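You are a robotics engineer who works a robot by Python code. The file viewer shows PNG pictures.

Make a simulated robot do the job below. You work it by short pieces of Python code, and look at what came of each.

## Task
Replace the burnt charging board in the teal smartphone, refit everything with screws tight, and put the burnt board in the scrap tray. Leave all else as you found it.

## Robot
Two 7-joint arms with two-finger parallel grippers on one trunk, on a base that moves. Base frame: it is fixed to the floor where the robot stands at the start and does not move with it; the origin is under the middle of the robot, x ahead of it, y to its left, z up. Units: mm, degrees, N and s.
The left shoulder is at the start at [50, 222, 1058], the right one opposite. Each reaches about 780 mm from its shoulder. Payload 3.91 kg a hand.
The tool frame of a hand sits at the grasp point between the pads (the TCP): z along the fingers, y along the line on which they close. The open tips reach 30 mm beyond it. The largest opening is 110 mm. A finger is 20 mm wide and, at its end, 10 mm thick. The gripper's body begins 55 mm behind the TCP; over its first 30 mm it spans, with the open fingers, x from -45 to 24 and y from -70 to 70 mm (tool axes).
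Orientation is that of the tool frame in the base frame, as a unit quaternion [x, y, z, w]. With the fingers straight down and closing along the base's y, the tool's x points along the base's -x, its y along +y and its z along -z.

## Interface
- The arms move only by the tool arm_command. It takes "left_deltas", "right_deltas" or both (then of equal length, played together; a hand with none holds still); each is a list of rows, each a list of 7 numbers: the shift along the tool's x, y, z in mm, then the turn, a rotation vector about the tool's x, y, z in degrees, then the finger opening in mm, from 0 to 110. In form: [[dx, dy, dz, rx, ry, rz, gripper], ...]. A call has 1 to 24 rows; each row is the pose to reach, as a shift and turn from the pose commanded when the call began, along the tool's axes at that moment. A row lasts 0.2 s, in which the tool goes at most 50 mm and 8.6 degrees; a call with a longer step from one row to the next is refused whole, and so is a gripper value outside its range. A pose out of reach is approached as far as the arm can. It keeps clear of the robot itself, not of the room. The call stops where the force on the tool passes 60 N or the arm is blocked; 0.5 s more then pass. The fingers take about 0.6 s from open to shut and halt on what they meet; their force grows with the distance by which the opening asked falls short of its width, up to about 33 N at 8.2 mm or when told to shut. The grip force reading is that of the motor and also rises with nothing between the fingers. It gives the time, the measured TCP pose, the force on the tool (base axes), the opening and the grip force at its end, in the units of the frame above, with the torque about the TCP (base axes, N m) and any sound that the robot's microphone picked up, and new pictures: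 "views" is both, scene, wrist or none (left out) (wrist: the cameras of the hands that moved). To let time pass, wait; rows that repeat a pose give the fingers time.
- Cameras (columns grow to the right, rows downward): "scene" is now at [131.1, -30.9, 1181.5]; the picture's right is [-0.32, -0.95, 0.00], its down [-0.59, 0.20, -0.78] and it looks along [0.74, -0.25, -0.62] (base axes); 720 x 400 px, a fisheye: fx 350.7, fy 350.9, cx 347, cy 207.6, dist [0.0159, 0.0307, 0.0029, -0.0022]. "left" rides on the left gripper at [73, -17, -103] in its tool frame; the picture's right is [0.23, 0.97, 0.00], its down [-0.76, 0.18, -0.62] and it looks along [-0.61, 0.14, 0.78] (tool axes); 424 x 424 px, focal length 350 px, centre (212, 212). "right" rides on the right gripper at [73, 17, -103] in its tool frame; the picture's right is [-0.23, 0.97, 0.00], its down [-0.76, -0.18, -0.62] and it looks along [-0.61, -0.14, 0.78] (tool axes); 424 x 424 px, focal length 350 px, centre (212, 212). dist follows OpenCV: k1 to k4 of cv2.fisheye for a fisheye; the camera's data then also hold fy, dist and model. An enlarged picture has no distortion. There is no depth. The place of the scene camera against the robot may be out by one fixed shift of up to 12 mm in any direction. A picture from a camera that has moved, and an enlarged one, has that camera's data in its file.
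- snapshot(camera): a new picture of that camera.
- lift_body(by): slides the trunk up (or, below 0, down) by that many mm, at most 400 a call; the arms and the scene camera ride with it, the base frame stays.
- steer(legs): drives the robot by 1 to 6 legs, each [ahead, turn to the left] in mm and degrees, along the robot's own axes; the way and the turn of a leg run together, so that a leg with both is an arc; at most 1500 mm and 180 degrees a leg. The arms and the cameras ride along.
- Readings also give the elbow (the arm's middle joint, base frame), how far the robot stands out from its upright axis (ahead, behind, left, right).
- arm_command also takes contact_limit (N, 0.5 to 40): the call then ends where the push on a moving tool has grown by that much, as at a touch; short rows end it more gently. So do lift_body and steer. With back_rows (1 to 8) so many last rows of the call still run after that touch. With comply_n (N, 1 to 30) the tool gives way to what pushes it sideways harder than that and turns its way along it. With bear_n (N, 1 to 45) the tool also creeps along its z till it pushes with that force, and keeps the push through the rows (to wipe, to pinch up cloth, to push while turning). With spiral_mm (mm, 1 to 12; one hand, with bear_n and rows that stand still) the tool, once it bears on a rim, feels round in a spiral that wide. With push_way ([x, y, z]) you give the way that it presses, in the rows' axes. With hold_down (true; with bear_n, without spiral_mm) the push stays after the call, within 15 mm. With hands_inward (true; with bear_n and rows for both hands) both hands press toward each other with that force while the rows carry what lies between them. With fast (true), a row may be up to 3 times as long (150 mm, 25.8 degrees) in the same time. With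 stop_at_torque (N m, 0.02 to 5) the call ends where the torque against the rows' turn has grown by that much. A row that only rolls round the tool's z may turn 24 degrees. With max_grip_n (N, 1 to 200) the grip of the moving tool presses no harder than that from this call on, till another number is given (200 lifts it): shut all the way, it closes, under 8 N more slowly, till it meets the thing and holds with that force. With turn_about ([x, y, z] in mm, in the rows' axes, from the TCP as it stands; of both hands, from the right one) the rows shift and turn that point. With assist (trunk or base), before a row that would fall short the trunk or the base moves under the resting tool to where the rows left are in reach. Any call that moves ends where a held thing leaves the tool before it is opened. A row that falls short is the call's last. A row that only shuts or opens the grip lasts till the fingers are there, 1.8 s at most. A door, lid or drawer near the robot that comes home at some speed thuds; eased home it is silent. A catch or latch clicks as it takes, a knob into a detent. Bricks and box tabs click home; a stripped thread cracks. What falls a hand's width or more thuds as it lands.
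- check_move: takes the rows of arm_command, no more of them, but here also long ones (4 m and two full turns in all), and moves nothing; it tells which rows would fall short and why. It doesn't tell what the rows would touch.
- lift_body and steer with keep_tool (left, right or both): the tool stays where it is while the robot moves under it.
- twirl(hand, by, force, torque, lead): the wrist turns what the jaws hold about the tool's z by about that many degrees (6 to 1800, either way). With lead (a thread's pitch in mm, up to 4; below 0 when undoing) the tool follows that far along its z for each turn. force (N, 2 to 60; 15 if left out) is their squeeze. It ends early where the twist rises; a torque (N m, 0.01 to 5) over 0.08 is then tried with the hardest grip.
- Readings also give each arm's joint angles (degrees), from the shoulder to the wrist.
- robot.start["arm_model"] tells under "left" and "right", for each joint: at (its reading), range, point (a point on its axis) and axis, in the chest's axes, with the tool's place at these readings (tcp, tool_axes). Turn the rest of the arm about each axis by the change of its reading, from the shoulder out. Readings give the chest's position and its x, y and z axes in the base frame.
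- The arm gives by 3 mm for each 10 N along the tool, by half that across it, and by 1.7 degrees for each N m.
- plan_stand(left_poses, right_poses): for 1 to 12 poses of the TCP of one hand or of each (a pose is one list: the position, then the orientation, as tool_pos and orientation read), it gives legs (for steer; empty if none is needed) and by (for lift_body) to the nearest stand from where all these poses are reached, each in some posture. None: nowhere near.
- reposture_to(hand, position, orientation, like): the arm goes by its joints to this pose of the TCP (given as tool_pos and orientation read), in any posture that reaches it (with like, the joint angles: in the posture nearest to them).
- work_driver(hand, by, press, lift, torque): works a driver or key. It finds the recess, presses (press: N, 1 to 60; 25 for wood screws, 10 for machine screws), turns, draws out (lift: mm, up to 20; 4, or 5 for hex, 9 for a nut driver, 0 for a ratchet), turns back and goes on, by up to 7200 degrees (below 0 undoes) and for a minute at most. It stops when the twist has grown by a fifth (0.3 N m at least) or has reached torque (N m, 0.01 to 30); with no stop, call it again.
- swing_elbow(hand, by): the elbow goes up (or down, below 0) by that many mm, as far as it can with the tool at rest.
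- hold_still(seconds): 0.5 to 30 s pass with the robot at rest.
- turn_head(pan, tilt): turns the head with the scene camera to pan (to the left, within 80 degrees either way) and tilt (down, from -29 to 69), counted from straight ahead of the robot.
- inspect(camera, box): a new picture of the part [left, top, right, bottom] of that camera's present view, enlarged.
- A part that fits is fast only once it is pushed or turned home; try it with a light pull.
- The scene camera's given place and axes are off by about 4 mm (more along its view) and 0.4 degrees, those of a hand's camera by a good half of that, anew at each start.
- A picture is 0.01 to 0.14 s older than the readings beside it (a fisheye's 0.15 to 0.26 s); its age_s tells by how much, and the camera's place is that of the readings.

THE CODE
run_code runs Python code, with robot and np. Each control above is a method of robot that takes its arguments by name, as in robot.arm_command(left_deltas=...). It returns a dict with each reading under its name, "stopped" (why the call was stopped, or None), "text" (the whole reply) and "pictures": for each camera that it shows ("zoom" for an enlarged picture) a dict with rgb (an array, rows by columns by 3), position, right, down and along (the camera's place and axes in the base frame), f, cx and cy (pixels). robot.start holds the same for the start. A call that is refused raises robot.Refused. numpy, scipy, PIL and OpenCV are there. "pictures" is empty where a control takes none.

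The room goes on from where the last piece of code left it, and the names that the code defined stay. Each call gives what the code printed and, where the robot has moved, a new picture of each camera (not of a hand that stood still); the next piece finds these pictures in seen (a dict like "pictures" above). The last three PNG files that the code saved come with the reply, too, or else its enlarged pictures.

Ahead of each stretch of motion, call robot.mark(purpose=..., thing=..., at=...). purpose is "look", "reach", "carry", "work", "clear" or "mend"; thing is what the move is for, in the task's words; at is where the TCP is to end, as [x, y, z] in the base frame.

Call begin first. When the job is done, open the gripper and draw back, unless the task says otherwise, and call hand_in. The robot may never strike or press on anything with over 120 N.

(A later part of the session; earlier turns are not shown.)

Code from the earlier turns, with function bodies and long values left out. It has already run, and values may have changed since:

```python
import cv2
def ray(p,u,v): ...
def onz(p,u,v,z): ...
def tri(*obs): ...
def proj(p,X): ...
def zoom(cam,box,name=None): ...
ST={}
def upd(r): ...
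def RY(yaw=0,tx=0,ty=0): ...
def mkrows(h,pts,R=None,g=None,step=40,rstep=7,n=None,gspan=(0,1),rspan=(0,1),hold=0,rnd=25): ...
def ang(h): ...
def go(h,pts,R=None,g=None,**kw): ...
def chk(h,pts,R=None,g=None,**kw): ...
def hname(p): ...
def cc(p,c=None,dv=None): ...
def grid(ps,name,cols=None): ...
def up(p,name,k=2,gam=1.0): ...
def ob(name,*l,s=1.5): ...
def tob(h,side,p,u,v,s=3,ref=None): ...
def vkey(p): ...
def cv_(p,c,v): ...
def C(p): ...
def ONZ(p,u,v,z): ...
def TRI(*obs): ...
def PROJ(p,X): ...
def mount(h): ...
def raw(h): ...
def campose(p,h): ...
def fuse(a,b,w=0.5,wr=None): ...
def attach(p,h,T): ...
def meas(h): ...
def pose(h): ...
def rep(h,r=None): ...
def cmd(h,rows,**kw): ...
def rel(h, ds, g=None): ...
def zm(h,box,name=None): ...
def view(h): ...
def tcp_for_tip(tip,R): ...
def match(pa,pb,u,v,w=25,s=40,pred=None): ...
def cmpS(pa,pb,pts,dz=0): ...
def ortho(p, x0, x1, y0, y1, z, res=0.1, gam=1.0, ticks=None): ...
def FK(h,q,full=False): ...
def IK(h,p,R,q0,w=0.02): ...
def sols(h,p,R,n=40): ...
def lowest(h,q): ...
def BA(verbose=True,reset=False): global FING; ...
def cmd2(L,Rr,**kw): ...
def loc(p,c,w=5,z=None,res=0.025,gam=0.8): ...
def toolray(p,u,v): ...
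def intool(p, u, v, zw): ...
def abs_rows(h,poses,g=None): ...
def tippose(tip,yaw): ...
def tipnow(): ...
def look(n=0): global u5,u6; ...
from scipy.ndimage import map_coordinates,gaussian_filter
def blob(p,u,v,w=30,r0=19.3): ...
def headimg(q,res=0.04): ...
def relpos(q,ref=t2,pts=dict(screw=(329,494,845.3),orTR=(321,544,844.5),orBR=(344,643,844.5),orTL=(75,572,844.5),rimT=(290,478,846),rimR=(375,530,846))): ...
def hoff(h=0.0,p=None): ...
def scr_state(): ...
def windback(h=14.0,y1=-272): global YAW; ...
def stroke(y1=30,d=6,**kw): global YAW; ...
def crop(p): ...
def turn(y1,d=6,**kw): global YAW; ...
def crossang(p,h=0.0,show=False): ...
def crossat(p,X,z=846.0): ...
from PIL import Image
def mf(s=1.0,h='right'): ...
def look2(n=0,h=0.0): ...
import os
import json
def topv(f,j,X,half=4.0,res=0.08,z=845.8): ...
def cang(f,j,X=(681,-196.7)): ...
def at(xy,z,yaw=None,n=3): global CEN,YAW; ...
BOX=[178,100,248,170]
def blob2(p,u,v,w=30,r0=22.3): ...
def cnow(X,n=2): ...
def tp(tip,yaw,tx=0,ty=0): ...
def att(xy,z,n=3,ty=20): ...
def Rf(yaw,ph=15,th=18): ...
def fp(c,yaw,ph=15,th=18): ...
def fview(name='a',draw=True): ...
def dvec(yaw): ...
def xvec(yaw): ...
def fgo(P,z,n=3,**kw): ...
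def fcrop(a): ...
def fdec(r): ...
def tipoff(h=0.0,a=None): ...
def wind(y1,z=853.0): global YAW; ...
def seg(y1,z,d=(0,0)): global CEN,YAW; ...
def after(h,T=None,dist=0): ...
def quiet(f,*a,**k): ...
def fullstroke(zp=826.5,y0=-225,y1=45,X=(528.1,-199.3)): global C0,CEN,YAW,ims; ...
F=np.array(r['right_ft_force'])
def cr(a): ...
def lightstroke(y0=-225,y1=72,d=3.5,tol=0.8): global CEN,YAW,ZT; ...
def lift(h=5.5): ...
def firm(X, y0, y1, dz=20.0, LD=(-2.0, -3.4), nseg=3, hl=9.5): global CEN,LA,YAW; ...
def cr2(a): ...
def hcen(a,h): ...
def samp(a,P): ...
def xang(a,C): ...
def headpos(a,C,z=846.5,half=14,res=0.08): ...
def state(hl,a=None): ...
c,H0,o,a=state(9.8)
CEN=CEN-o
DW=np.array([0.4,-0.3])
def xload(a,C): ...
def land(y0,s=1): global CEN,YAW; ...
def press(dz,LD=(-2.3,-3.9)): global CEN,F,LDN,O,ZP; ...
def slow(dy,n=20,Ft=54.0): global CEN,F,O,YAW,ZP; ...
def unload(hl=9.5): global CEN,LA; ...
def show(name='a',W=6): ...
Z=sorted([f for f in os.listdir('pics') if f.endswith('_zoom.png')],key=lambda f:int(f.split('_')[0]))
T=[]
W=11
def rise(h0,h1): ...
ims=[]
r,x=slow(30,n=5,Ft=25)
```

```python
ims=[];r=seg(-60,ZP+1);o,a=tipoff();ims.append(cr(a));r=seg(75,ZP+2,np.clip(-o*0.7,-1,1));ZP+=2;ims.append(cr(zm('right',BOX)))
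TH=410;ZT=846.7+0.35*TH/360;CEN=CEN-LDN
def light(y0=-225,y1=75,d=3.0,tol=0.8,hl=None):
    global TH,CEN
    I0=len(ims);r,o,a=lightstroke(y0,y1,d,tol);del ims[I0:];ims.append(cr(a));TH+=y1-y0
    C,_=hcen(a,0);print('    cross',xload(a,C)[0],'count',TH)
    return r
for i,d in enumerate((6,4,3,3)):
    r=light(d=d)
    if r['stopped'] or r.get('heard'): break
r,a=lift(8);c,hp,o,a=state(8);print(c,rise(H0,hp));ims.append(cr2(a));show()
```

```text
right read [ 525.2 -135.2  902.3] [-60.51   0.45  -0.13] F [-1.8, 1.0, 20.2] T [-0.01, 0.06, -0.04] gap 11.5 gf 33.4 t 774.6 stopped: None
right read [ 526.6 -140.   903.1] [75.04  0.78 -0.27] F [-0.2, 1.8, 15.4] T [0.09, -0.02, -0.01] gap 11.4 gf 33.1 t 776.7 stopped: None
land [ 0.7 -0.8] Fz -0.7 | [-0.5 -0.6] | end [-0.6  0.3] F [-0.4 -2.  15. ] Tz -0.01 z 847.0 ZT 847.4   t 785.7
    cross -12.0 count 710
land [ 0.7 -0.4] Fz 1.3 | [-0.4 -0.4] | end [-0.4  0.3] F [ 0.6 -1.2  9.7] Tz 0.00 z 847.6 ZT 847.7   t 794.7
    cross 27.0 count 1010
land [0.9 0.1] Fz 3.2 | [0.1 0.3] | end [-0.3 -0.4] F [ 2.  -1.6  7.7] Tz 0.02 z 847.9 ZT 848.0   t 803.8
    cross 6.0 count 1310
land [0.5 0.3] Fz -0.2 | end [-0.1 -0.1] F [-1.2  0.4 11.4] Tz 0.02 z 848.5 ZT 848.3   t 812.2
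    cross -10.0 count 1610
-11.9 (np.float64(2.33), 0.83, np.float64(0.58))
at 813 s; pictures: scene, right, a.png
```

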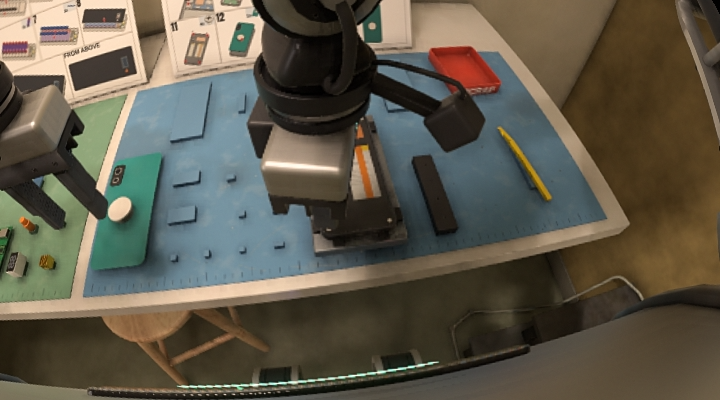

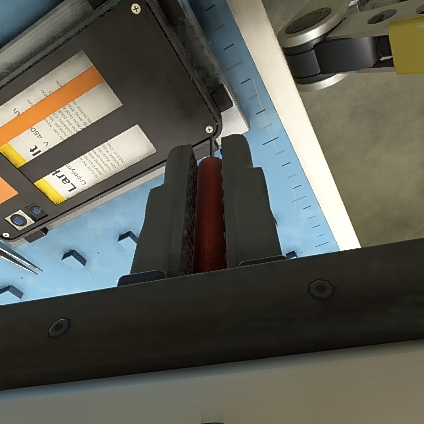

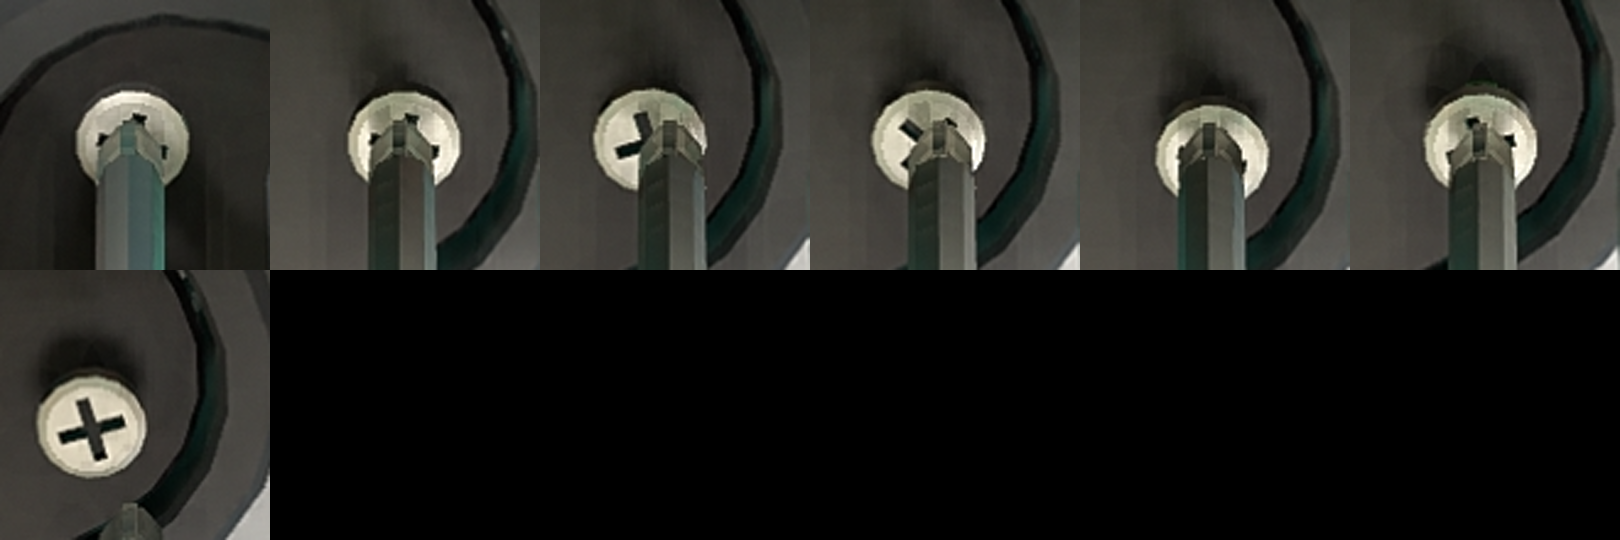

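```python
H0=hp;CEN=CEN-o*0.6;ZT+=0.3;ims=[];print(o)
for i in range(3):
    r=light(d=2.3)
    r2,a=lift(8);c,hp,o,a=state(8);rs=rise(H0,hp);H0=hp;print('   lifted',c,[float(v) for v in rs],np.round(o,1));ims.append(cr2(a));CEN=CEN-o*0.4
    if r['stopped'] or r.get('heard') or abs(rs[0]-0.29)>0.2 or abs(rs[1])>0.12: break
show()
```

```text
[-1.42  0.38]
land [ 0.6 -0.1] Fz 0.0 | end [ 0.4 -0.2] F [ 0.  -1.1  5.7] Tz -0.01 z 848.0 ZT 848.9   t 821.3
    cross 17.0 count 1910
   lifted 18.3 [-0.67, 0.52, 0.97] [ 0.2 -0.1]
at 822 s; pictures: scene, a.png
```

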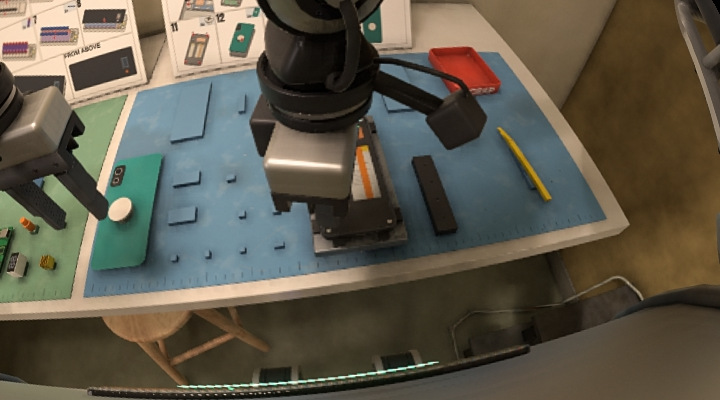

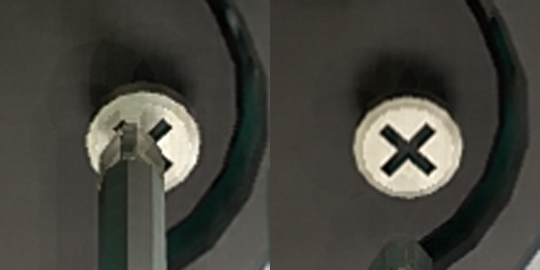

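```python
XFL=np.array([679.7,-133.4]);C1=XFL+[0,-0.3]
robot.mark(purpose='reach',thing='screw',at=[679,-134,913])
ss=(0.03,0.13,0.3,0.5,0.7,0.87,0.97,1,1)
seq=[tippose([*(CEN+(C1-CEN)*s),856.5+5*np.sin(np.pi*s)],75-35*s) for s in ss]
rows=abs_rows('right',seq);print(robot.check_move(right_deltas=rows)['text'])
r=cmd('right',rows);YAW=40;CEN=C1.copy();ZT=847.0
print(ST['right_joint angles'],ST["right joints allow a turn about the tool's z of"])
c,H0,o,a=state(9.5);print(c,o);up(a,'a',2,0.7)
```

```text
every row is in reach
right read [ 676.4 -134.7  913.4] [40.13 -0.22 -0.08] F [-0.4, 0.0, 0.2] T [-0.02, 0.02, 0.02] gap 11.0 gf 32.7 t 824.7 stopped: None
[107.1, 14.8, -101.7, 92.1, -73.8, 82.6, -146.3] [350.0, -20.0]
1.4 [-0.57  0.15]
at 825 s; pictures: scene, right, a.png
```

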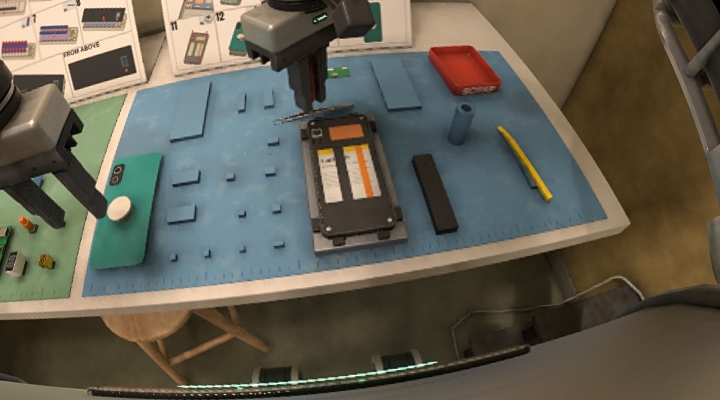

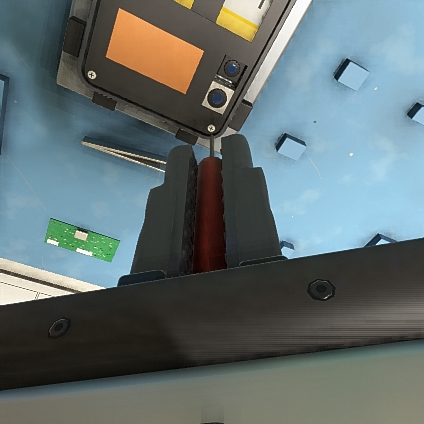

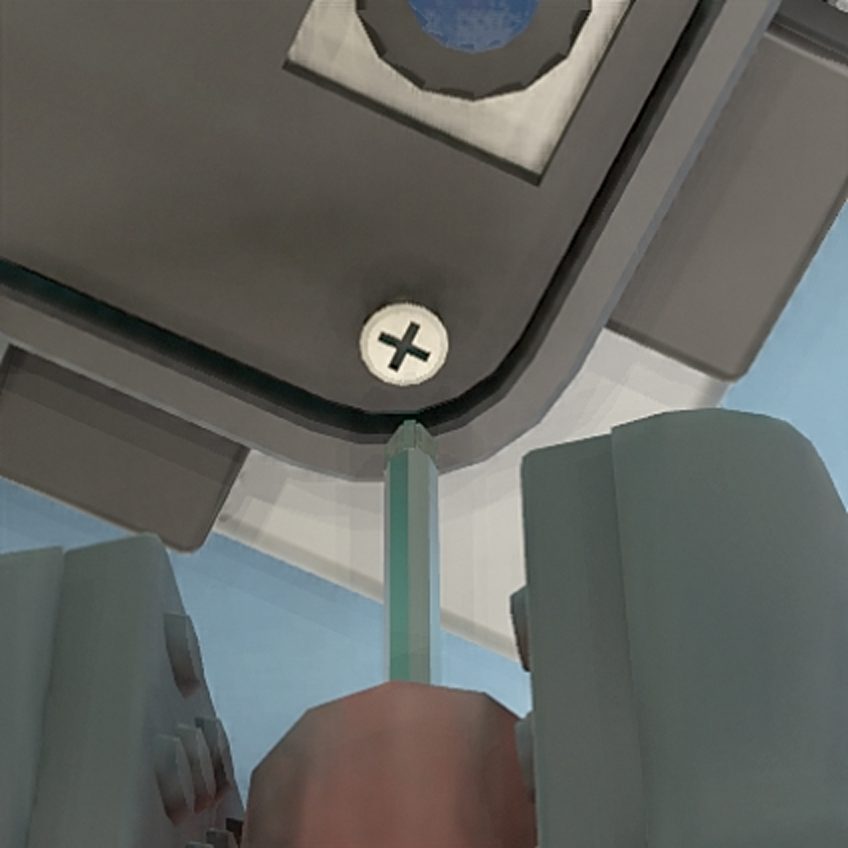

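```python
robot.mark(purpose='work',thing='screw',at=[679,-134,878])
CEN=CEN-o;ims=[];land(-280)
r=press(13,LD=(-1.6,-3.6))
def deeper(dz,d):
    global CEN,ZP,LDN,F,O
    d=np.array(d)+F[:2]/3.5;CEN=CEN+d;LDN=LDN+d;Z0=ZP;ZP-=dz
    r=quiet(cmd,'right',abs_rows('right',[tippose([*(CEN-d*(1-k)),Z0-dz*k],YAW) for k in (0.4,0.8,1,1)]));F=np.array(r['right_ft_force']);a=zm('right',BOX);C,O=hcen(a,0)
    print('deeper',F,np.round(O,1),LDN,ZT-ZP,r['stopped'] or '');ims.append(cr(a));return r
k=F[2]/13;dz=(51-F[2])/k;r=deeper(dz,LDN*dz/13)
show()
```

```text
land [ 1.1 -0.1] [ 0.6 -0.4] [-0.3 -0.2]
press [-4.  -0.3 25.1] [-0.3 -0.5] (np.float64(20.0), 147) 
deeper [-3.3 -0.6 51.8] [-0.2 -0.5] [-3.26 -4.84] 26.41434262948212
at 833 s; pictures: scene, right, a.png
```

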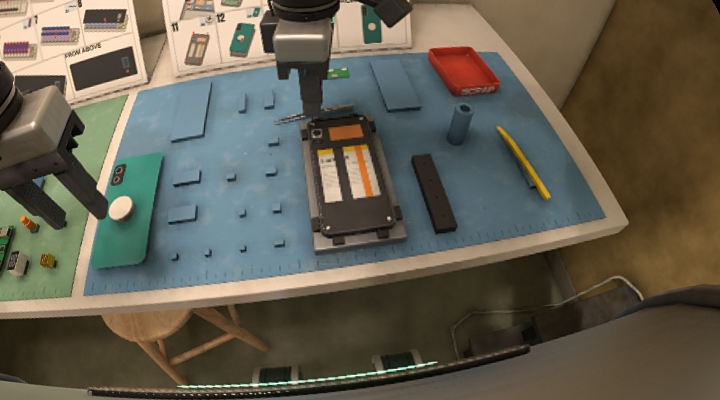

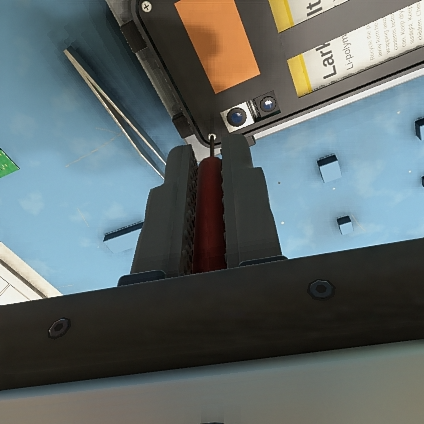

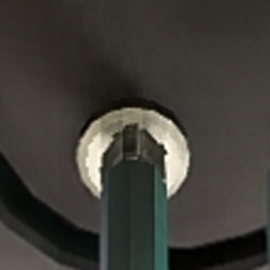

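```python
def slow(dy,n=20,Ft=54.0,k=2.4):
    global CEN,YAW,ZP,F,O
    C1=CEN+np.clip(-O*0.7+F[:2]/6,-1,1);Z1=ZP-np.clip((Ft-F[2])/k*0.7,-2,2)
    seq=[tippose([*(CEN+(C1-CEN)*min(1,i/4)),ZP+(Z1-ZP)*min(1,i/4)],YAW+dy*i/n) for i in range(1,n+1)]
    r=quiet(cmd,'right',abs_rows('right',seq));YAW+=dy;CEN=C1;ZP=Z1;F=np.array(r['right_ft_force']);a=zm('right',BOX);C,O=hcen(a,0);x=xload(a,C)
    print('yaw',round(YAW),'F',F,'T',r['right_torque'][2],'off',np.round(O,1),'cross',[float(v) for v in x],r.get('heard') or '',r['stopped'] or '','t',ST['clock']);ims.append(cr(a));return r,x[0]
ims=[]
for i in range(8):
    r,x=slow(40,n=24,Ft=55)
    if r['stopped'] or np.hypot(*O)>1.8: break
show(W=4)
```

```text
yaw -240 F [-0.9 -2.3 50.4] T -0.04 off [-0.2 -0.9] cross [6.0, 37.0]   t 838.3
yaw -200 F [-1.1 -1.2 54.1] T -0.06 off [-0.3 -0.9] cross [7.0, 47.0]   t 843.6
yaw -160 F [-0.7 -1.8 53.5] T -0.25 off [-0.4 -0.6] cross [7.0, 23.0]   t 848.6
yaw -120 F [-0.9 -1.3 56.3] T -0.23 off [-0.5 -0.3] cross [6.0, 23.0]   t 853.6
yaw -80 F [ 0.2 -1.8 53.1] T -0.13 off [-0.4 -0.1] cross [10.0, 40.0]   t 858.7
yaw -40 F [-0.2  0.5 52.3] T -0.16 off [-0.4 -0.1] cross [9.0, 36.0]   t 863.7
yaw 0 F [-1.3  0.  52.9] T -0.17 off [-0.5  0. ] cross [-2.0, 78.0]   t 868.9
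yaw 40 F [-1.5 -0.7 54.3] T -0.15 off [-0.5  0. ] cross [35.0, 130.0]   t 874.1
at 874 s; pictures: scene, right, a.png
```

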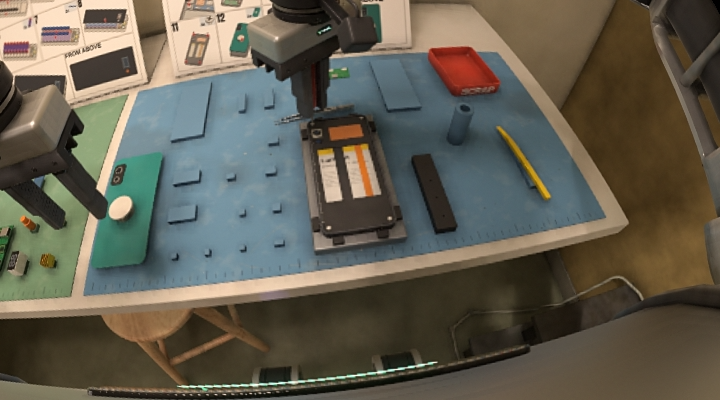

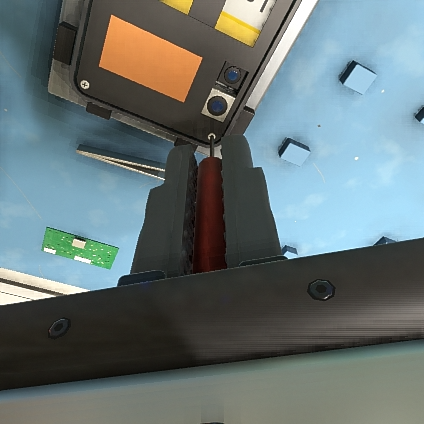

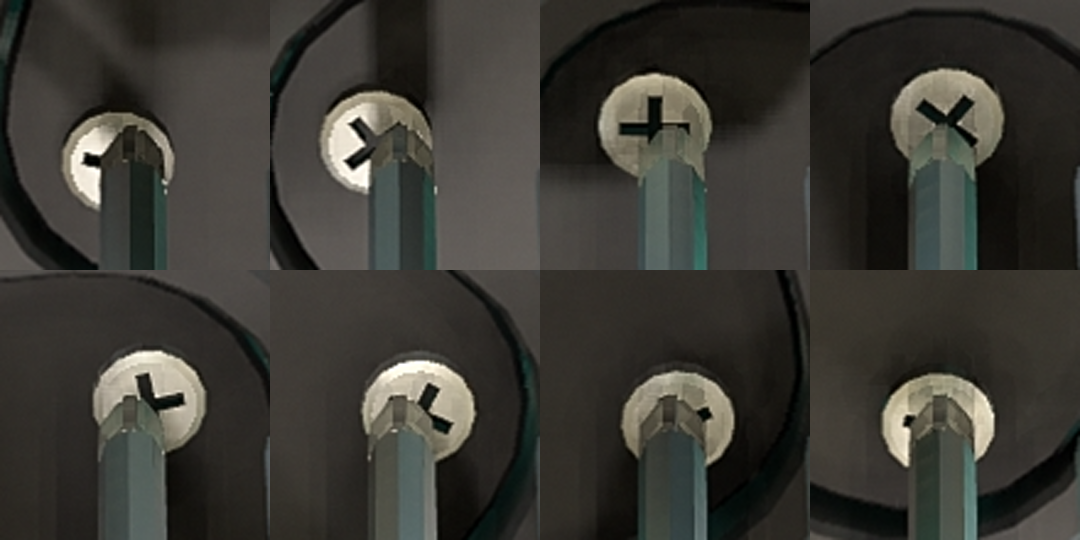

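```python
h=unload();print(CEN)
ims=[];land(-280);r=press(26.5,LD=(-3.1,-3.8))
for i in range(6):
    if r['stopped'] or np.hypot(*O)>1.8: break
    r,x=slow(53.3,n=18,Ft=56)
show(W=6)
```

```text
lifted: cross 13.4 rise [-0.01, 0.06, 0.94] 
[ 680.25 -133.27]
land [ 0.6 -0.4] [0.7 0.3] [-0.4 -0.2]
press [-2.1  1.  50.8] [-0.3 -0.2] (np.float64(13.0), 75) 
yaw -227 F [-0.1 -0.7 50.7] T -0.2 off [ 0.1 -0.6] cross [-33.0, 120.0]   t 887.8
yaw -173 F [ 0.3 -0.2 54.5] T -0.2 off [ 0.4 -0.4] cross [14.0, 54.0]   t 891.6
yaw -120 F [ 1.4  0.5 54.4] T -0.18 off [ 0.4 -0.1] cross [-29.0, 30.0]   t 895.7
yaw -67 F [ 1.7 -1.  54.8] T -0.15 off [0.2 0.2] cross [22.0, 34.0]   t 899.7
yaw -13 F [ 1.6 -1.4 56.4] T -0.18 off [0.  0.3] cross [-21.0, 75.0]   t 903.7
yaw 40 F [-0.1  1.6 54.6] T -0.17 off [-0.3  0.1] cross [39.0, 135.0]   t 907.5
at 907 s; pictures: scene, a.png
```

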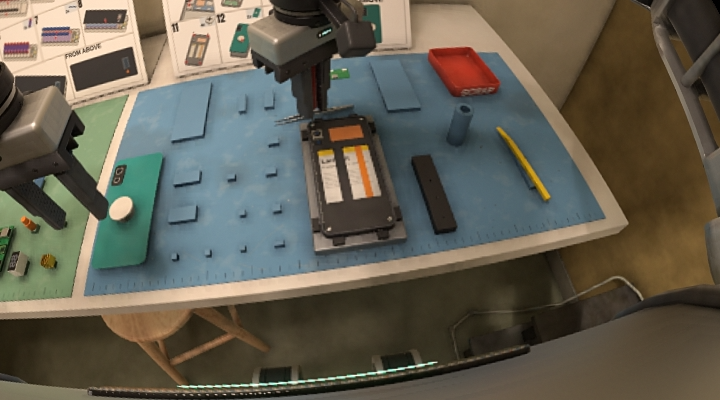

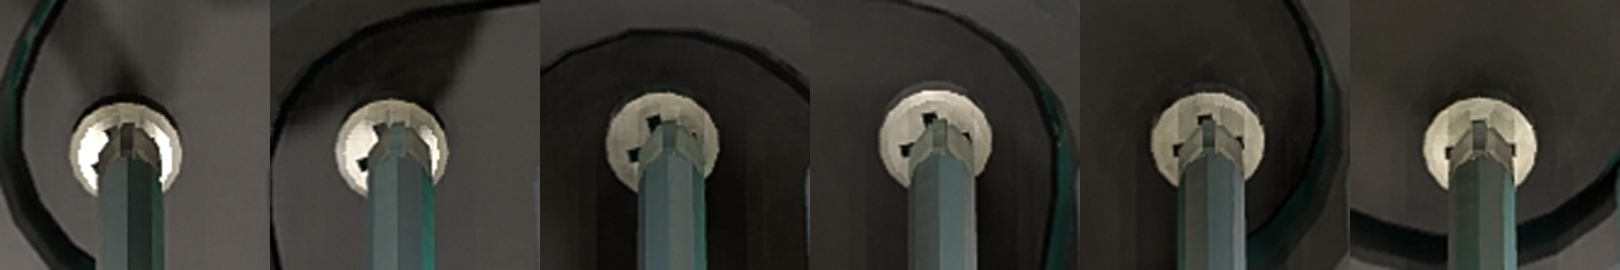

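```python
h=unload();TH=210;PITCH=0.45;ZT=847.2;ims=[]
def lightstroke(y0=-225,y1=72,d=3.5,tol=0.8):
    global CEN,YAW,ZT
    s=np.sign(y1-y0);log=[]
    z=tipnow()[2];seq=[tippose([*CEN,zz],YAW) for zz in (ZT,ZT+4) if zz>z] or [tippose([*CEN,ZT+5],YAW)]
    if abs(y0-YAW)>6: seq+=wind(y0,ZT+4.5);CEN=CEN+DW*s
    seq+=[tippose([*CEN,zz],y0) for zz in (ZT+2,ZT+0.5,ZT+0.5)]
    r=quiet(cmd,'right',abs_rows('right',seq));YAW=y0
    o,a=tipoff(0.5);log.append('land %s Fz %.1f'%(np.round(o,1),r['right_ft_force'][2]));im0=cr(a)
    for i in range(2):
        if np.hypot(*o)<tol: break
        r=quiet(at,CEN-o*0.85,ZT+0.4);o,a=tipoff(0.4);log.append('%s'%np.round(o,1))
    CEN=CEN-o*0.7;L=LL*d
    seq=[tippose([*(CEN+L*0.5),ZT-d*0.5],YAW),tippose([*(CEN+L),ZT-d],YAW+s*5)]
    n=int(np.ceil((abs(y1-y0)-5)/21));C1=CEN-DW*s
    seq+=[tippose([*(CEN+(C1-CEN)*k+L),ZT-d+s*PITCH*k*abs(y1-y0)/360],y0+s*5+(y1-y0-s*5)*k) for k in np.arange(1,n+1)/n]
    r=quiet(cmd,'right',abs_rows('right',seq));YAW=y1;CEN=C1;ZT+=s*PITCH*abs(y1-y0)/360
    F=np.array(r['right_ft_force']);o,a=tipoff();log.append('end %s F %s Tz %.2f touch %.1f ZT %.1f %s %s'%(np.round(o,1),F,r['right_torque'][2],ZT-d+F[2]/KZ,ZT,r.get('heard') or '',r['stopped'] or ''))
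    CEN=CEN-o*0.5+F[:2]/6
    print(' | '.join(log),'t',ST['clock']);ims.append(np.vstack([im0,cr(a)]));return r,o,a
def wind(y1,z=853.0):
    s=np.sign(y1-YAW);n=int(np.ceil((abs(y1-YAW)-6)/21))
    return [tippose([*CEN,z],y) for y in np.linspace(YAW+s*6,y1,n+1)]
LL=np.array([-0.15,-0.18]);KZ=1.95;DW=np.array([-0.1,-0.1])
for d in (10,5,4):
    r=light(-280,40,d=d)
    if r['stopped'] or r.get('heard'): break
r,a=lift(8);c,hp,o,a=state(8);print(c,rise(H0,hp));ims.append(cr2(a));show()
```

```text
lifted: cross 28.9 rise [0.24, 0.08, 0.98] 
land [-0.3  0.4] Fz 0.2 | end [-0.2  0.2] F [-0.5  1.  16.5] Tz 0.01 touch 846.1 ZT 847.6   t 918.0
    cross -15.0 count 530
land [ 0.  -0.5] Fz -1.4 | end [-0.5  0.2] F [-2.  -1.9  8.1] Tz 0.00 touch 847.2 ZT 848.0   t 926.1
    cross 43.0 count 850
land [-0.1 -0.7] Fz -0.3 | end [-0. -0.] F [-0.5  0.   5.9] Tz 0.04 touch 847.4 ZT 848.4   t 934.1
    cross -5.0 count 1170
-3.1 (np.float64(1.25), 0.13, np.float64(0.93))
at 935 s; pictures: scene, right, a.png
```

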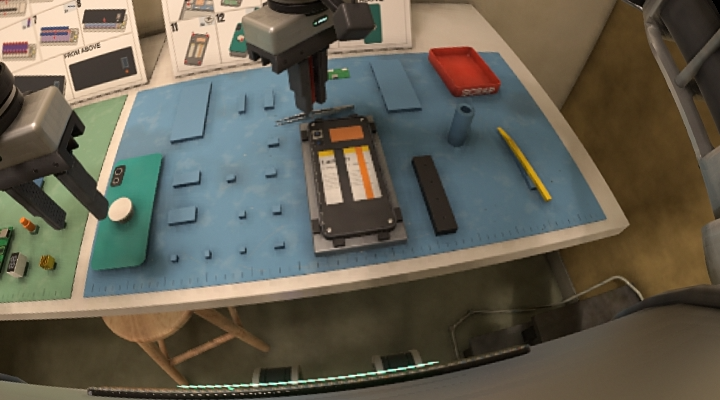

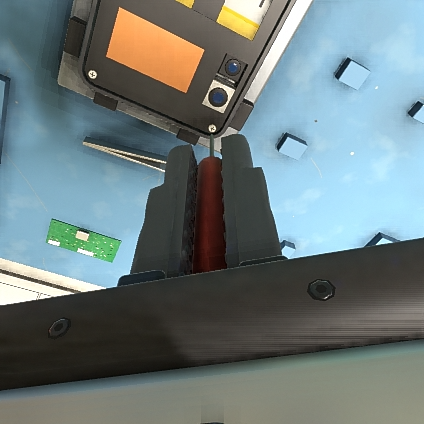

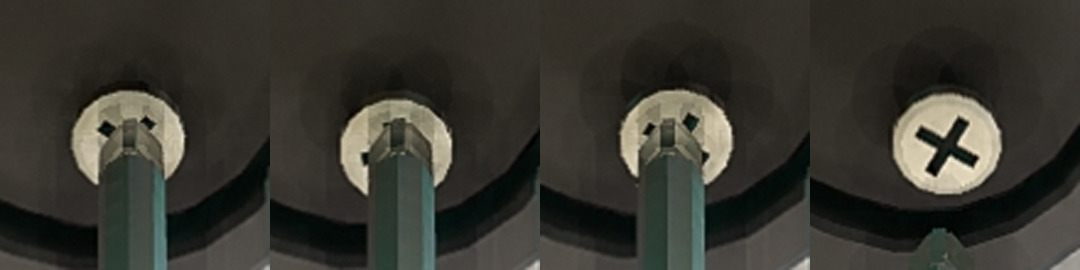

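```python
PITCH=0.39;ZT=848.0;CEN=CEN-o*0.4;ims=[]
r=light(-280,40,d=3.2)
for i in range(2):
    r=light(-280,40,d=3.0) if i==0 else light(-140,40,d=3.0)
    r2,a=lift(8);c,hp,o,a=state(8);rs=rise(H0,hp);print('   lifted',c,[float(v) for v in rs],np.round(o,1));ims.append(cr2(a));CEN=CEN-o*0.4
    if r['stopped'] or r.get('heard'): break
show()
```

```text
land [ 0.5 -0.1] Fz -0.1 | end [0.2 0. ] F [0.4 0.3 5.1] Tz -0.02 touch 847.8 ZT 848.3   t 943.1
    cross 44.0 count 1490
land [-0.8 -0.1] Fz -0.4 | [0.4 0.7] | end [0.6 0.4] F [-0.1  0.5  5.5] Tz 0.00 touch 848.5 ZT 848.7   t 952.0
    cross 4.0 count 1810
   lifted 8.2 [0.84, -0.04, 0.9] [0.1 0.8]
land [-0.3  0. ] Fz 0.4 | end [0.2 0.2] F [-0.1  0.6  2.8] Tz -0.01 touch 847.3 ZT 848.9   t 958.6
    cross 6.0 count 1990
   lifted 7.8 [0.89, -0.06, 0.91] [0.6 0.2]
at 960 s; pictures: scene, a.png
```

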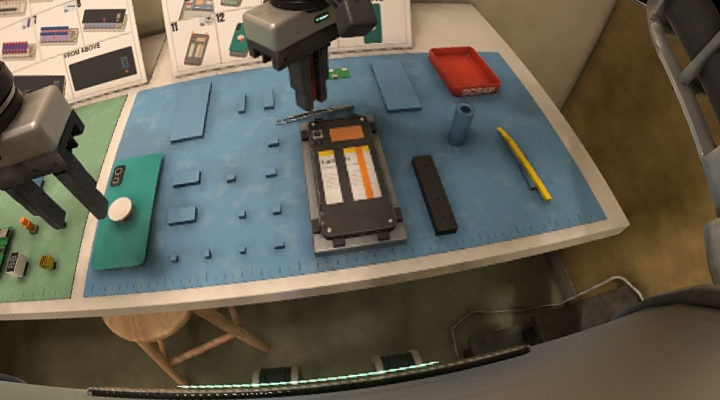

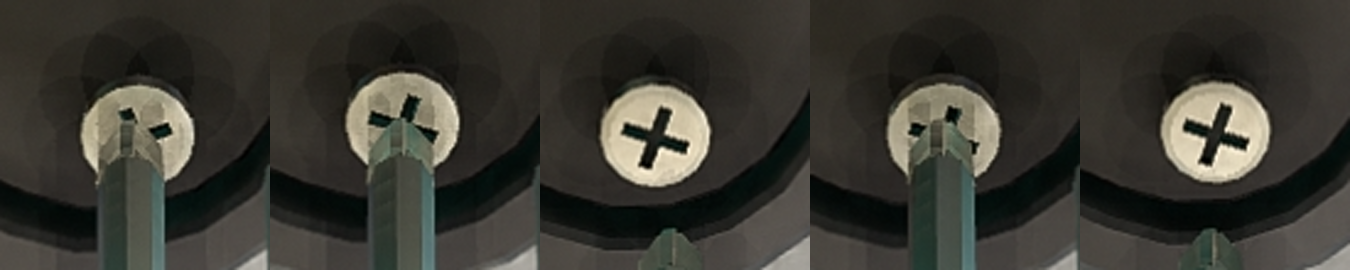

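```python
XFR=np.array([680.7,-196.4]);C1=XFR+(CEN-XFL)*0.5
robot.mark(purpose='reach',thing='screw',at=[680,-197,913])
ss=(0.05,0.25,0.55,0.85,1,1,1)
r=cmd('right',abs_rows('right',[tippose([*(CEN+(C1-CEN)*s),856.5+2*np.sin(np.pi*s)],40-5*s) for s in ss]));YAW=35;CEN=C1.copy();ZT=846.6
print(ST['right_joint angles'],ST["right joints allow a turn about the tool's z of"])
c,H0,o,a=state(9.9);print(c,o)
robot.mark(purpose='work',thing='screw',at=[680,-197,877])
CEN=CEN-o;ims=[];land(-280);r=press(25.5,LD=(-3.0,-3.8))
for i in range(8):
    if r['stopped'] or np.hypot(*O)>1.8: break
    r,x=slow(315/8,n=24,Ft=56)
show(W=4)
```

```text
right read [ 678.9 -198.2  912.5] [34.91  0.11  0.03] F [0.6, 0.1, 0.3] T [-0.01, -0.01, 0.0] gap 11.4 gf 33.6 t 961.4 stopped: None
   > left_mean force: [0.17, 0.18, -0.02]
   > right_mean force: [-0.22, -0.24, -0.32]
[104.6, 26.7, -99.2, 99.3, -77.5, 85.5, -144.6] [340.0, -20.0]
4.5 [-0.9  -0.02]
land [ 0.4 -0.1]
press [-0.4  1.3 52. ] [ 0.3 -0. ] (np.float64(0.0), 38) 
yaw -241 F [-1.1 -1.1 49.8] T -0.18 off [-0.2 -0.5] cross [9.0, 52.0]   t 971.9
yaw -201 F [-1.2  1.1 53.2] T -0.15 off [-0.6 -0.8] cross [8.0, 48.0]   t 977.0
yaw -162 F [-0.5 -1.3 54.2] T -0.16 off [-0.7 -0.5] cross [6.0, 24.0]   t 982.1
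yaw -122 F [-1.3  0.2 54.7] T -0.12 off [-0.5 -0.3] cross [11.0, 24.0]   t 987.1
yaw -83 F [ 0.2  0.6 55.4] T -0.23 off [-0.8  0.1] cross [11.0, 52.0]   t 992.2
yaw -44 F [-0.7 -0.7 55.7] T -0.25 off [-0.5  0.2] cross [26.0, 32.0]   t 997.2
yaw -4 F [-1.8 -1.4 56.4] T -0.17 off [-0.5 -0.2] cross [-31.0, 29.0]   t 1002.3
yaw 35 F [-2.3 -0.7 54. ] T -0.18 off [-0.3 -0.3] cross [-2.0, 65.0]   t 1007.3
at 1007 s; pictures: scene, right, a.png
```

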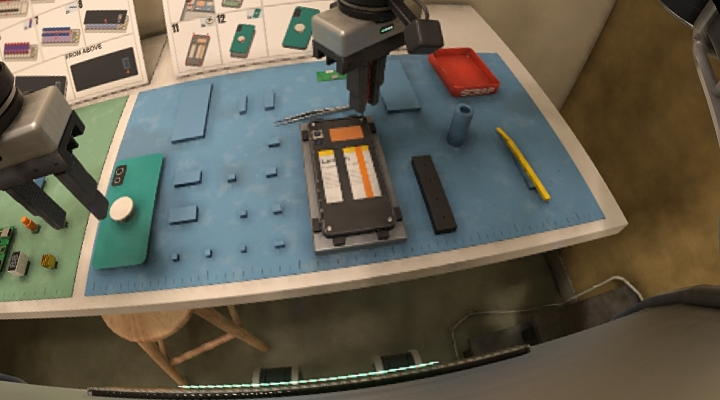

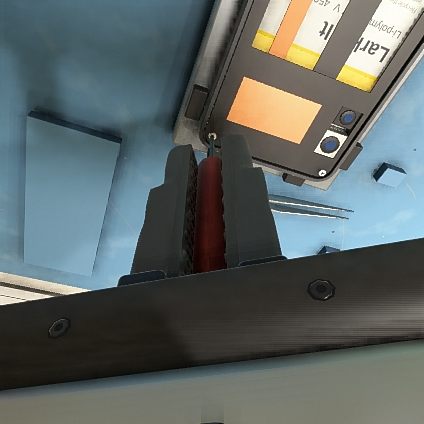

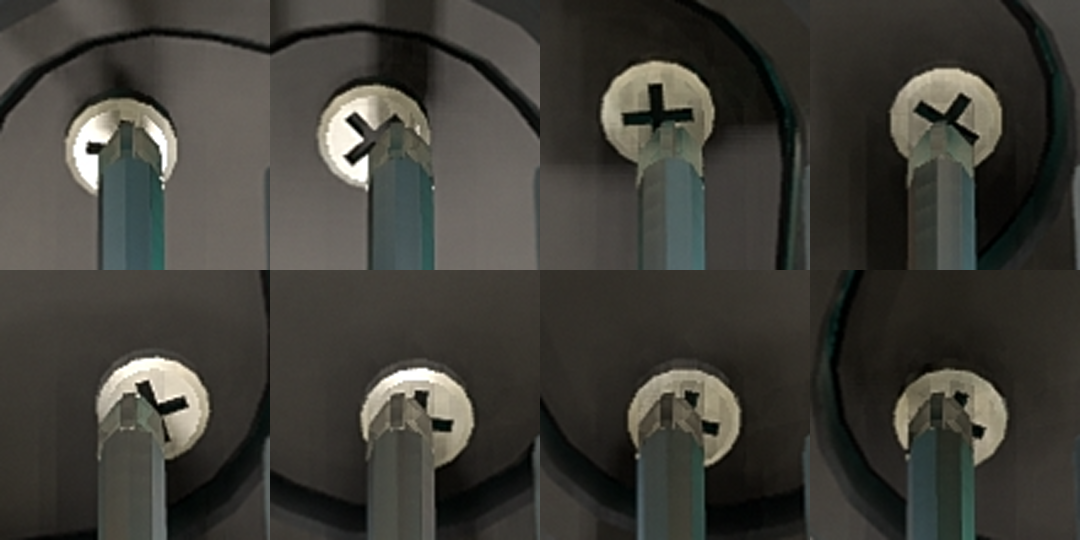

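```python
h=unload();TH=92;ZT=846.7;ims=[]
for d in (14,7,4):
    r=light(-282,35,d=d)
    if r['stopped'] or r.get('heard'): break
r,a=lift(8);c,hp,o,a=state(8);print(c,rise(H0,hp));ims.append(cr2(a));show()
```

```text
lifted: cross 2.0 rise [0.25, 0.02, 0.87] 
land [0.2 0.6] Fz 1.7 | end [0.5 0.4] F [ 1.   0.4 25.8] Tz -0.05 touch 846.3 ZT 847.0   t 1017.2
    cross -43.0 count 409
land [ 0.8 -0. ] Fz 1.7 | [0.4 0.1] | end [ 0.7 -0.1] F [ 2.9 -0.5 13.4] Tz 0.01 touch 847.3 ZT 847.4   t 1026.2
    cross 2.0 count 726
land [ 0.1 -0.3] Fz 1.4 | end [ 0.1 -0.2] F [0.6 1.1 7.3] Tz 0.01 touch 847.5 ZT 847.7   t 1034.3
    cross -44.0 count 1043
-39.7 (np.float64(1.09), 0.04, np.float64(0.91))
at 1036 s; pictures: scene, right, a.png
```

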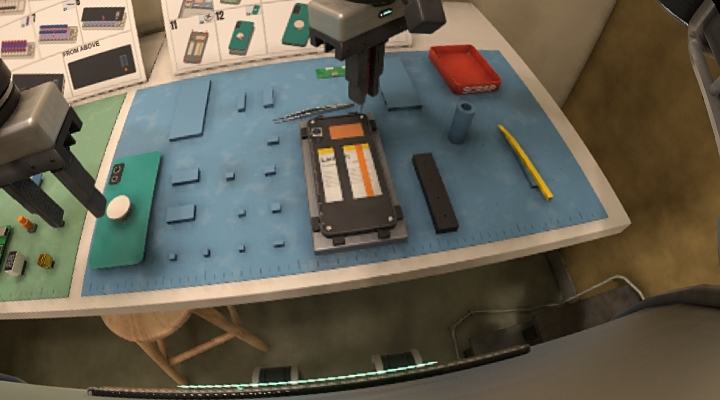

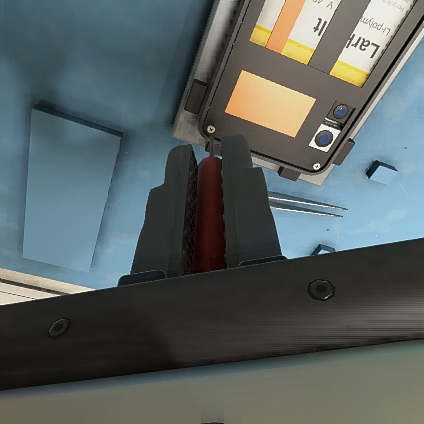

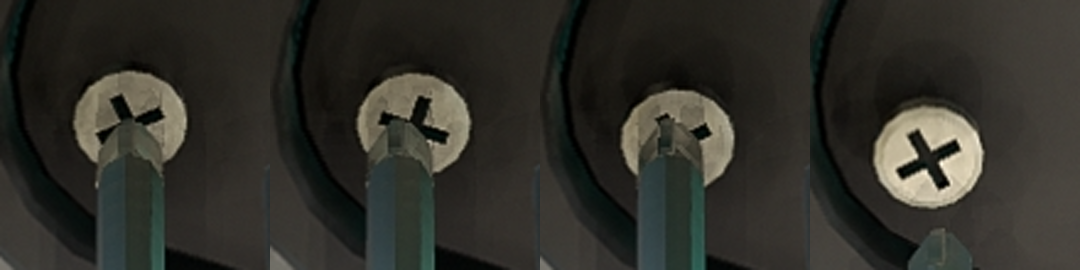

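```python
ZT=848.1;CEN=CEN-o*0.4;ims=[]
for i in range(3):
    r=light(-282,35,d=3.0)
    r2,a=lift(8);c,hp,o,a=state(8);rs=rise(H0,hp);print('   lifted',c,[float(v) for v in rs],np.round(o,1));ims.append(cr2(a));CEN=CEN-o*0.4
    if r['stopped'] or r.get('heard'): break
show()
```

```text
land [ 0.2 -0.8] Fz -0.3 | [-0.5  0.4] | end [-0.1  0. ] F [-0.7 -1.2  4.7] Tz -0.01 touch 847.9 ZT 848.4   t 1044.3
    cross 10.0 count 1360
   lifted 6.0 [1.39, 0.03, 0.9] [-0.   0.1]
land [0.2 0.6] Fz -0.2 | end [0.3 0.1] F [0.8 1.2 5.9] Tz -0.01 touch 848.8 ZT 848.8   t 1053.7
    cross -36.0 count 1677
   lifted -36.2 [0.85, 0.03, 0.91] [0.3 0.8]
land [ 0.3 -0.7] Fz -0.1 | end [ 0.1 -0.1] F [0.2 0.2 5.8] Tz 0.01 touch 849.1 ZT 849.1   t 1062.6
    cross 8.0 count 1994
   lifted 10.3 [1.16, 0.37, 0.86] [ 0.  -0.1]
at 1064 s; pictures: scene, a.png
```

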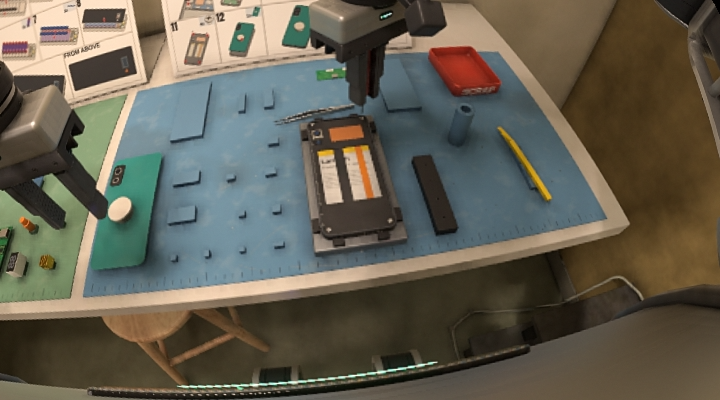

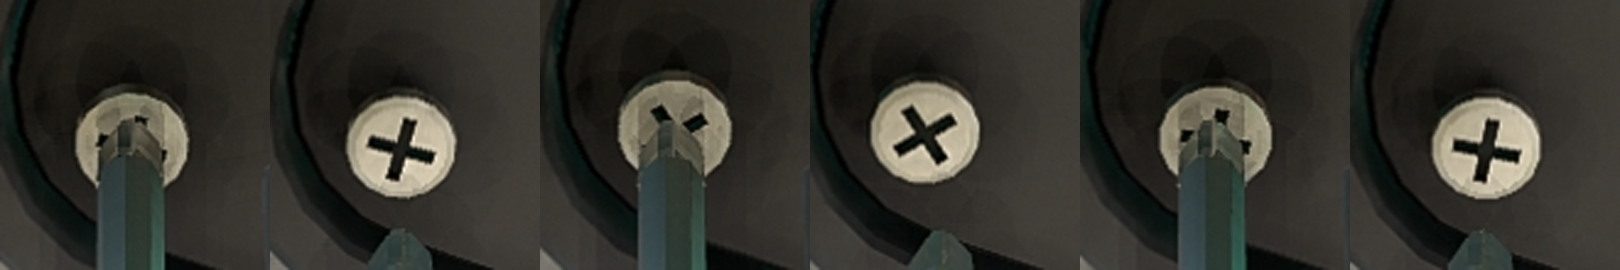

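```python
s1=zm('scene',[308,122,356,170],'a');s2=zm('scene',[335,165,392,222],'b')
h1_=zm('right',[245,10,385,150]);up(h1_,'c',2)
```

```text
at 1064 s; pictures: a.png, b.png, c.png
```

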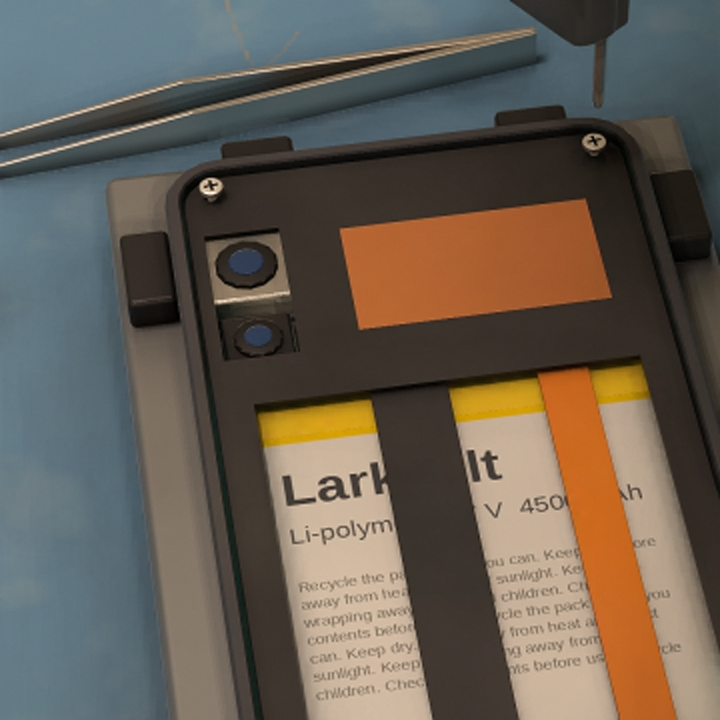

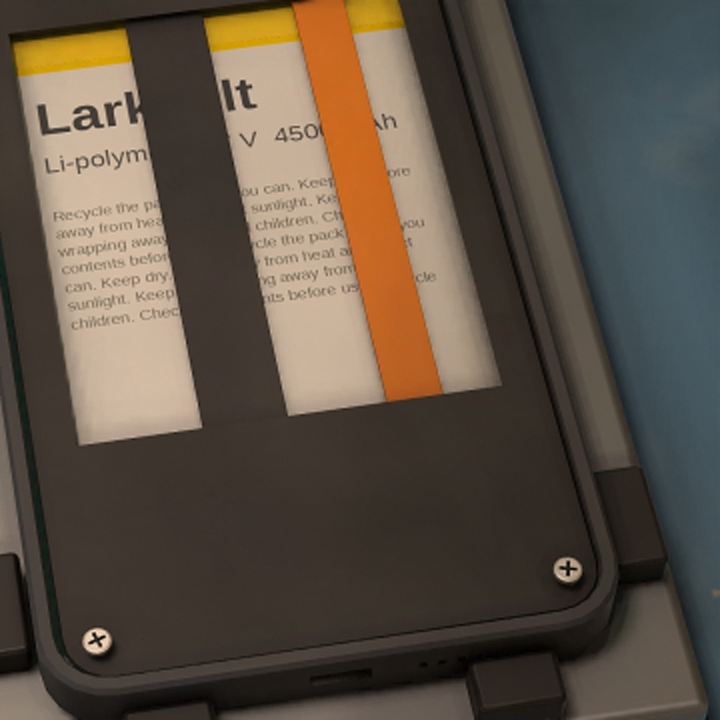

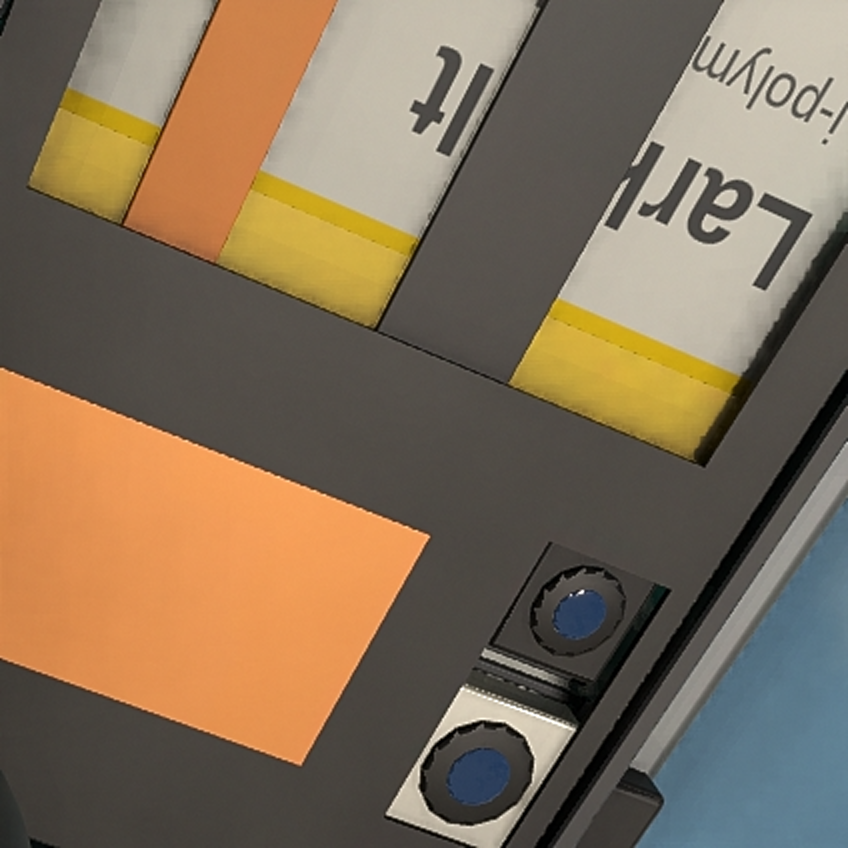

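```python
def T2(p,uv,q,uv2): return TRI((p,*uv),(q,uv2[0]/2,uv2[1]/2))
for n,a_,b_ in (('winFL',(254,405),(706,465)),('winFR',(643,357),(27,187)),('orNL',(360,330),(430,536)),('orFL',(340,229),(302,766)),('L foot',(287,507),(812,208)),('yellow/black L',(378,434),(556,299)),('yellow/black R',(456,424),(411,258)),('camFR',(279,228),(385,816)),('camNR',(299,351),(550,542))):
    try: print(n,T2(s1,a_,h1_,b_))
    except Exception as e: print(n,e)
for n,uv in (('winNL',(80,446)),('winNR',(502,385)),('winFL',(8,33)),('bl',(202,427)),('br',(288,415)),('ol',(388,401)),('or',(443,393))): print(n,ONZ(s2,*uv,844.7))
```

```text
winFL (array([ 633.78, -135.86,  845.36]), [0.32, 0.32])
winFR (array([ 635.64, -195.9 ,  844.64]), [0.55, 0.55])
orNL (array([ 647.03, -153.49,  845.18]), [0.49, 0.49])
orFL (array([ 668.88, -152.88,  845.41]), [0.53, 0.53])
L foot (array([ 615.12, -138.94,  842.87]), [0.13, 0.13])
yellow/black L (array([ 627.7 , -153.74,  842.9 ]), [0.6, 0.6])
yellow/black R (array([ 629.38, -165.66,  841.51]), [0.88, 0.88])
camFR (array([ 670.44, -143.36,  845.4 ]), [0.44, 0.44])
camNR (array([ 643.88, -143.81,  845.18]), [0.3, 0.3])
winNL [ 558.32 -138.53  844.7 ]
winNR [ 559.99 -197.78  844.7 ]
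winFL [ 634.33 -136.03  844.7 ]
bl [ 559.02 -155.52  844.7 ]
br [ 559.29 -167.55  844.7 ]
ol [ 559.61 -181.62  844.7 ]
or [ 559.84 -189.41  844.7 ]
at 1064 s; pictures: none, as the robot has not moved
```

```python
def yz(p,uvs,q,uvs2,x=625):
    out=[]
    for P,U in((p,uvs),(q,[(u/2,v/2) for u,v in uvs2])):
        ys=[]
        for z in(845,842):
            A,B=[ONZ(P,*uv,z) for uv in U];ys.append(A[1]+(B[1]-A[1])*(x-A[0])/(B[0]-A[0]))
        out.append(ys)
    (a0,a1),(b0,b1)=out;t=(b0-a0)/((a1-a0)-(b1-b0));return round(a0+t*(a1-a0),2),round(845-3*t,2)
print('win right',yz(s1,[(643,357),(720,640)],h1_,[(27,187),(101,0)]))
print('orange R',yz(s1,[(588,368),(677,719)],h1_,[(122,225),(218,0)]))
print('orange L',yz(s1,[(539,373),(620,719)],h1_,[(217,262),(337,0)]))
print('black R',yz(s1,[(449,386),(517,719)],h1_,[(378,328),(548,0)]))
print('black L',yz(s1,[(371,398),(428,719)],h1_,[(509,384),(722,0)]))
print('win left',yz(s1,[(254,405),(307,719)],h1_,[(706,465),(848,246)]))
e1=zm('scene',[318,138,342,162]);e2=zm('right',[240,15,300,75])
grid([e1['rgb'],cv2.resize(e2['rgb'],(720,720),interpolation=cv2.INTER_CUBIC)],'a')
```

```text
win right (np.float64(-196.13), np.float64(846.77))
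orange R (np.float64(-187.86), np.float64(844.45))
orange L (np.float64(-180.07), np.float64(845.26))
black R (np.float64(-166.03), np.float64(845.28))
black L (np.float64(-153.98), np.float64(844.63))
win left (np.float64(-136.28), np.float64(846.53))
at 1064 s; pictures: a.png
```

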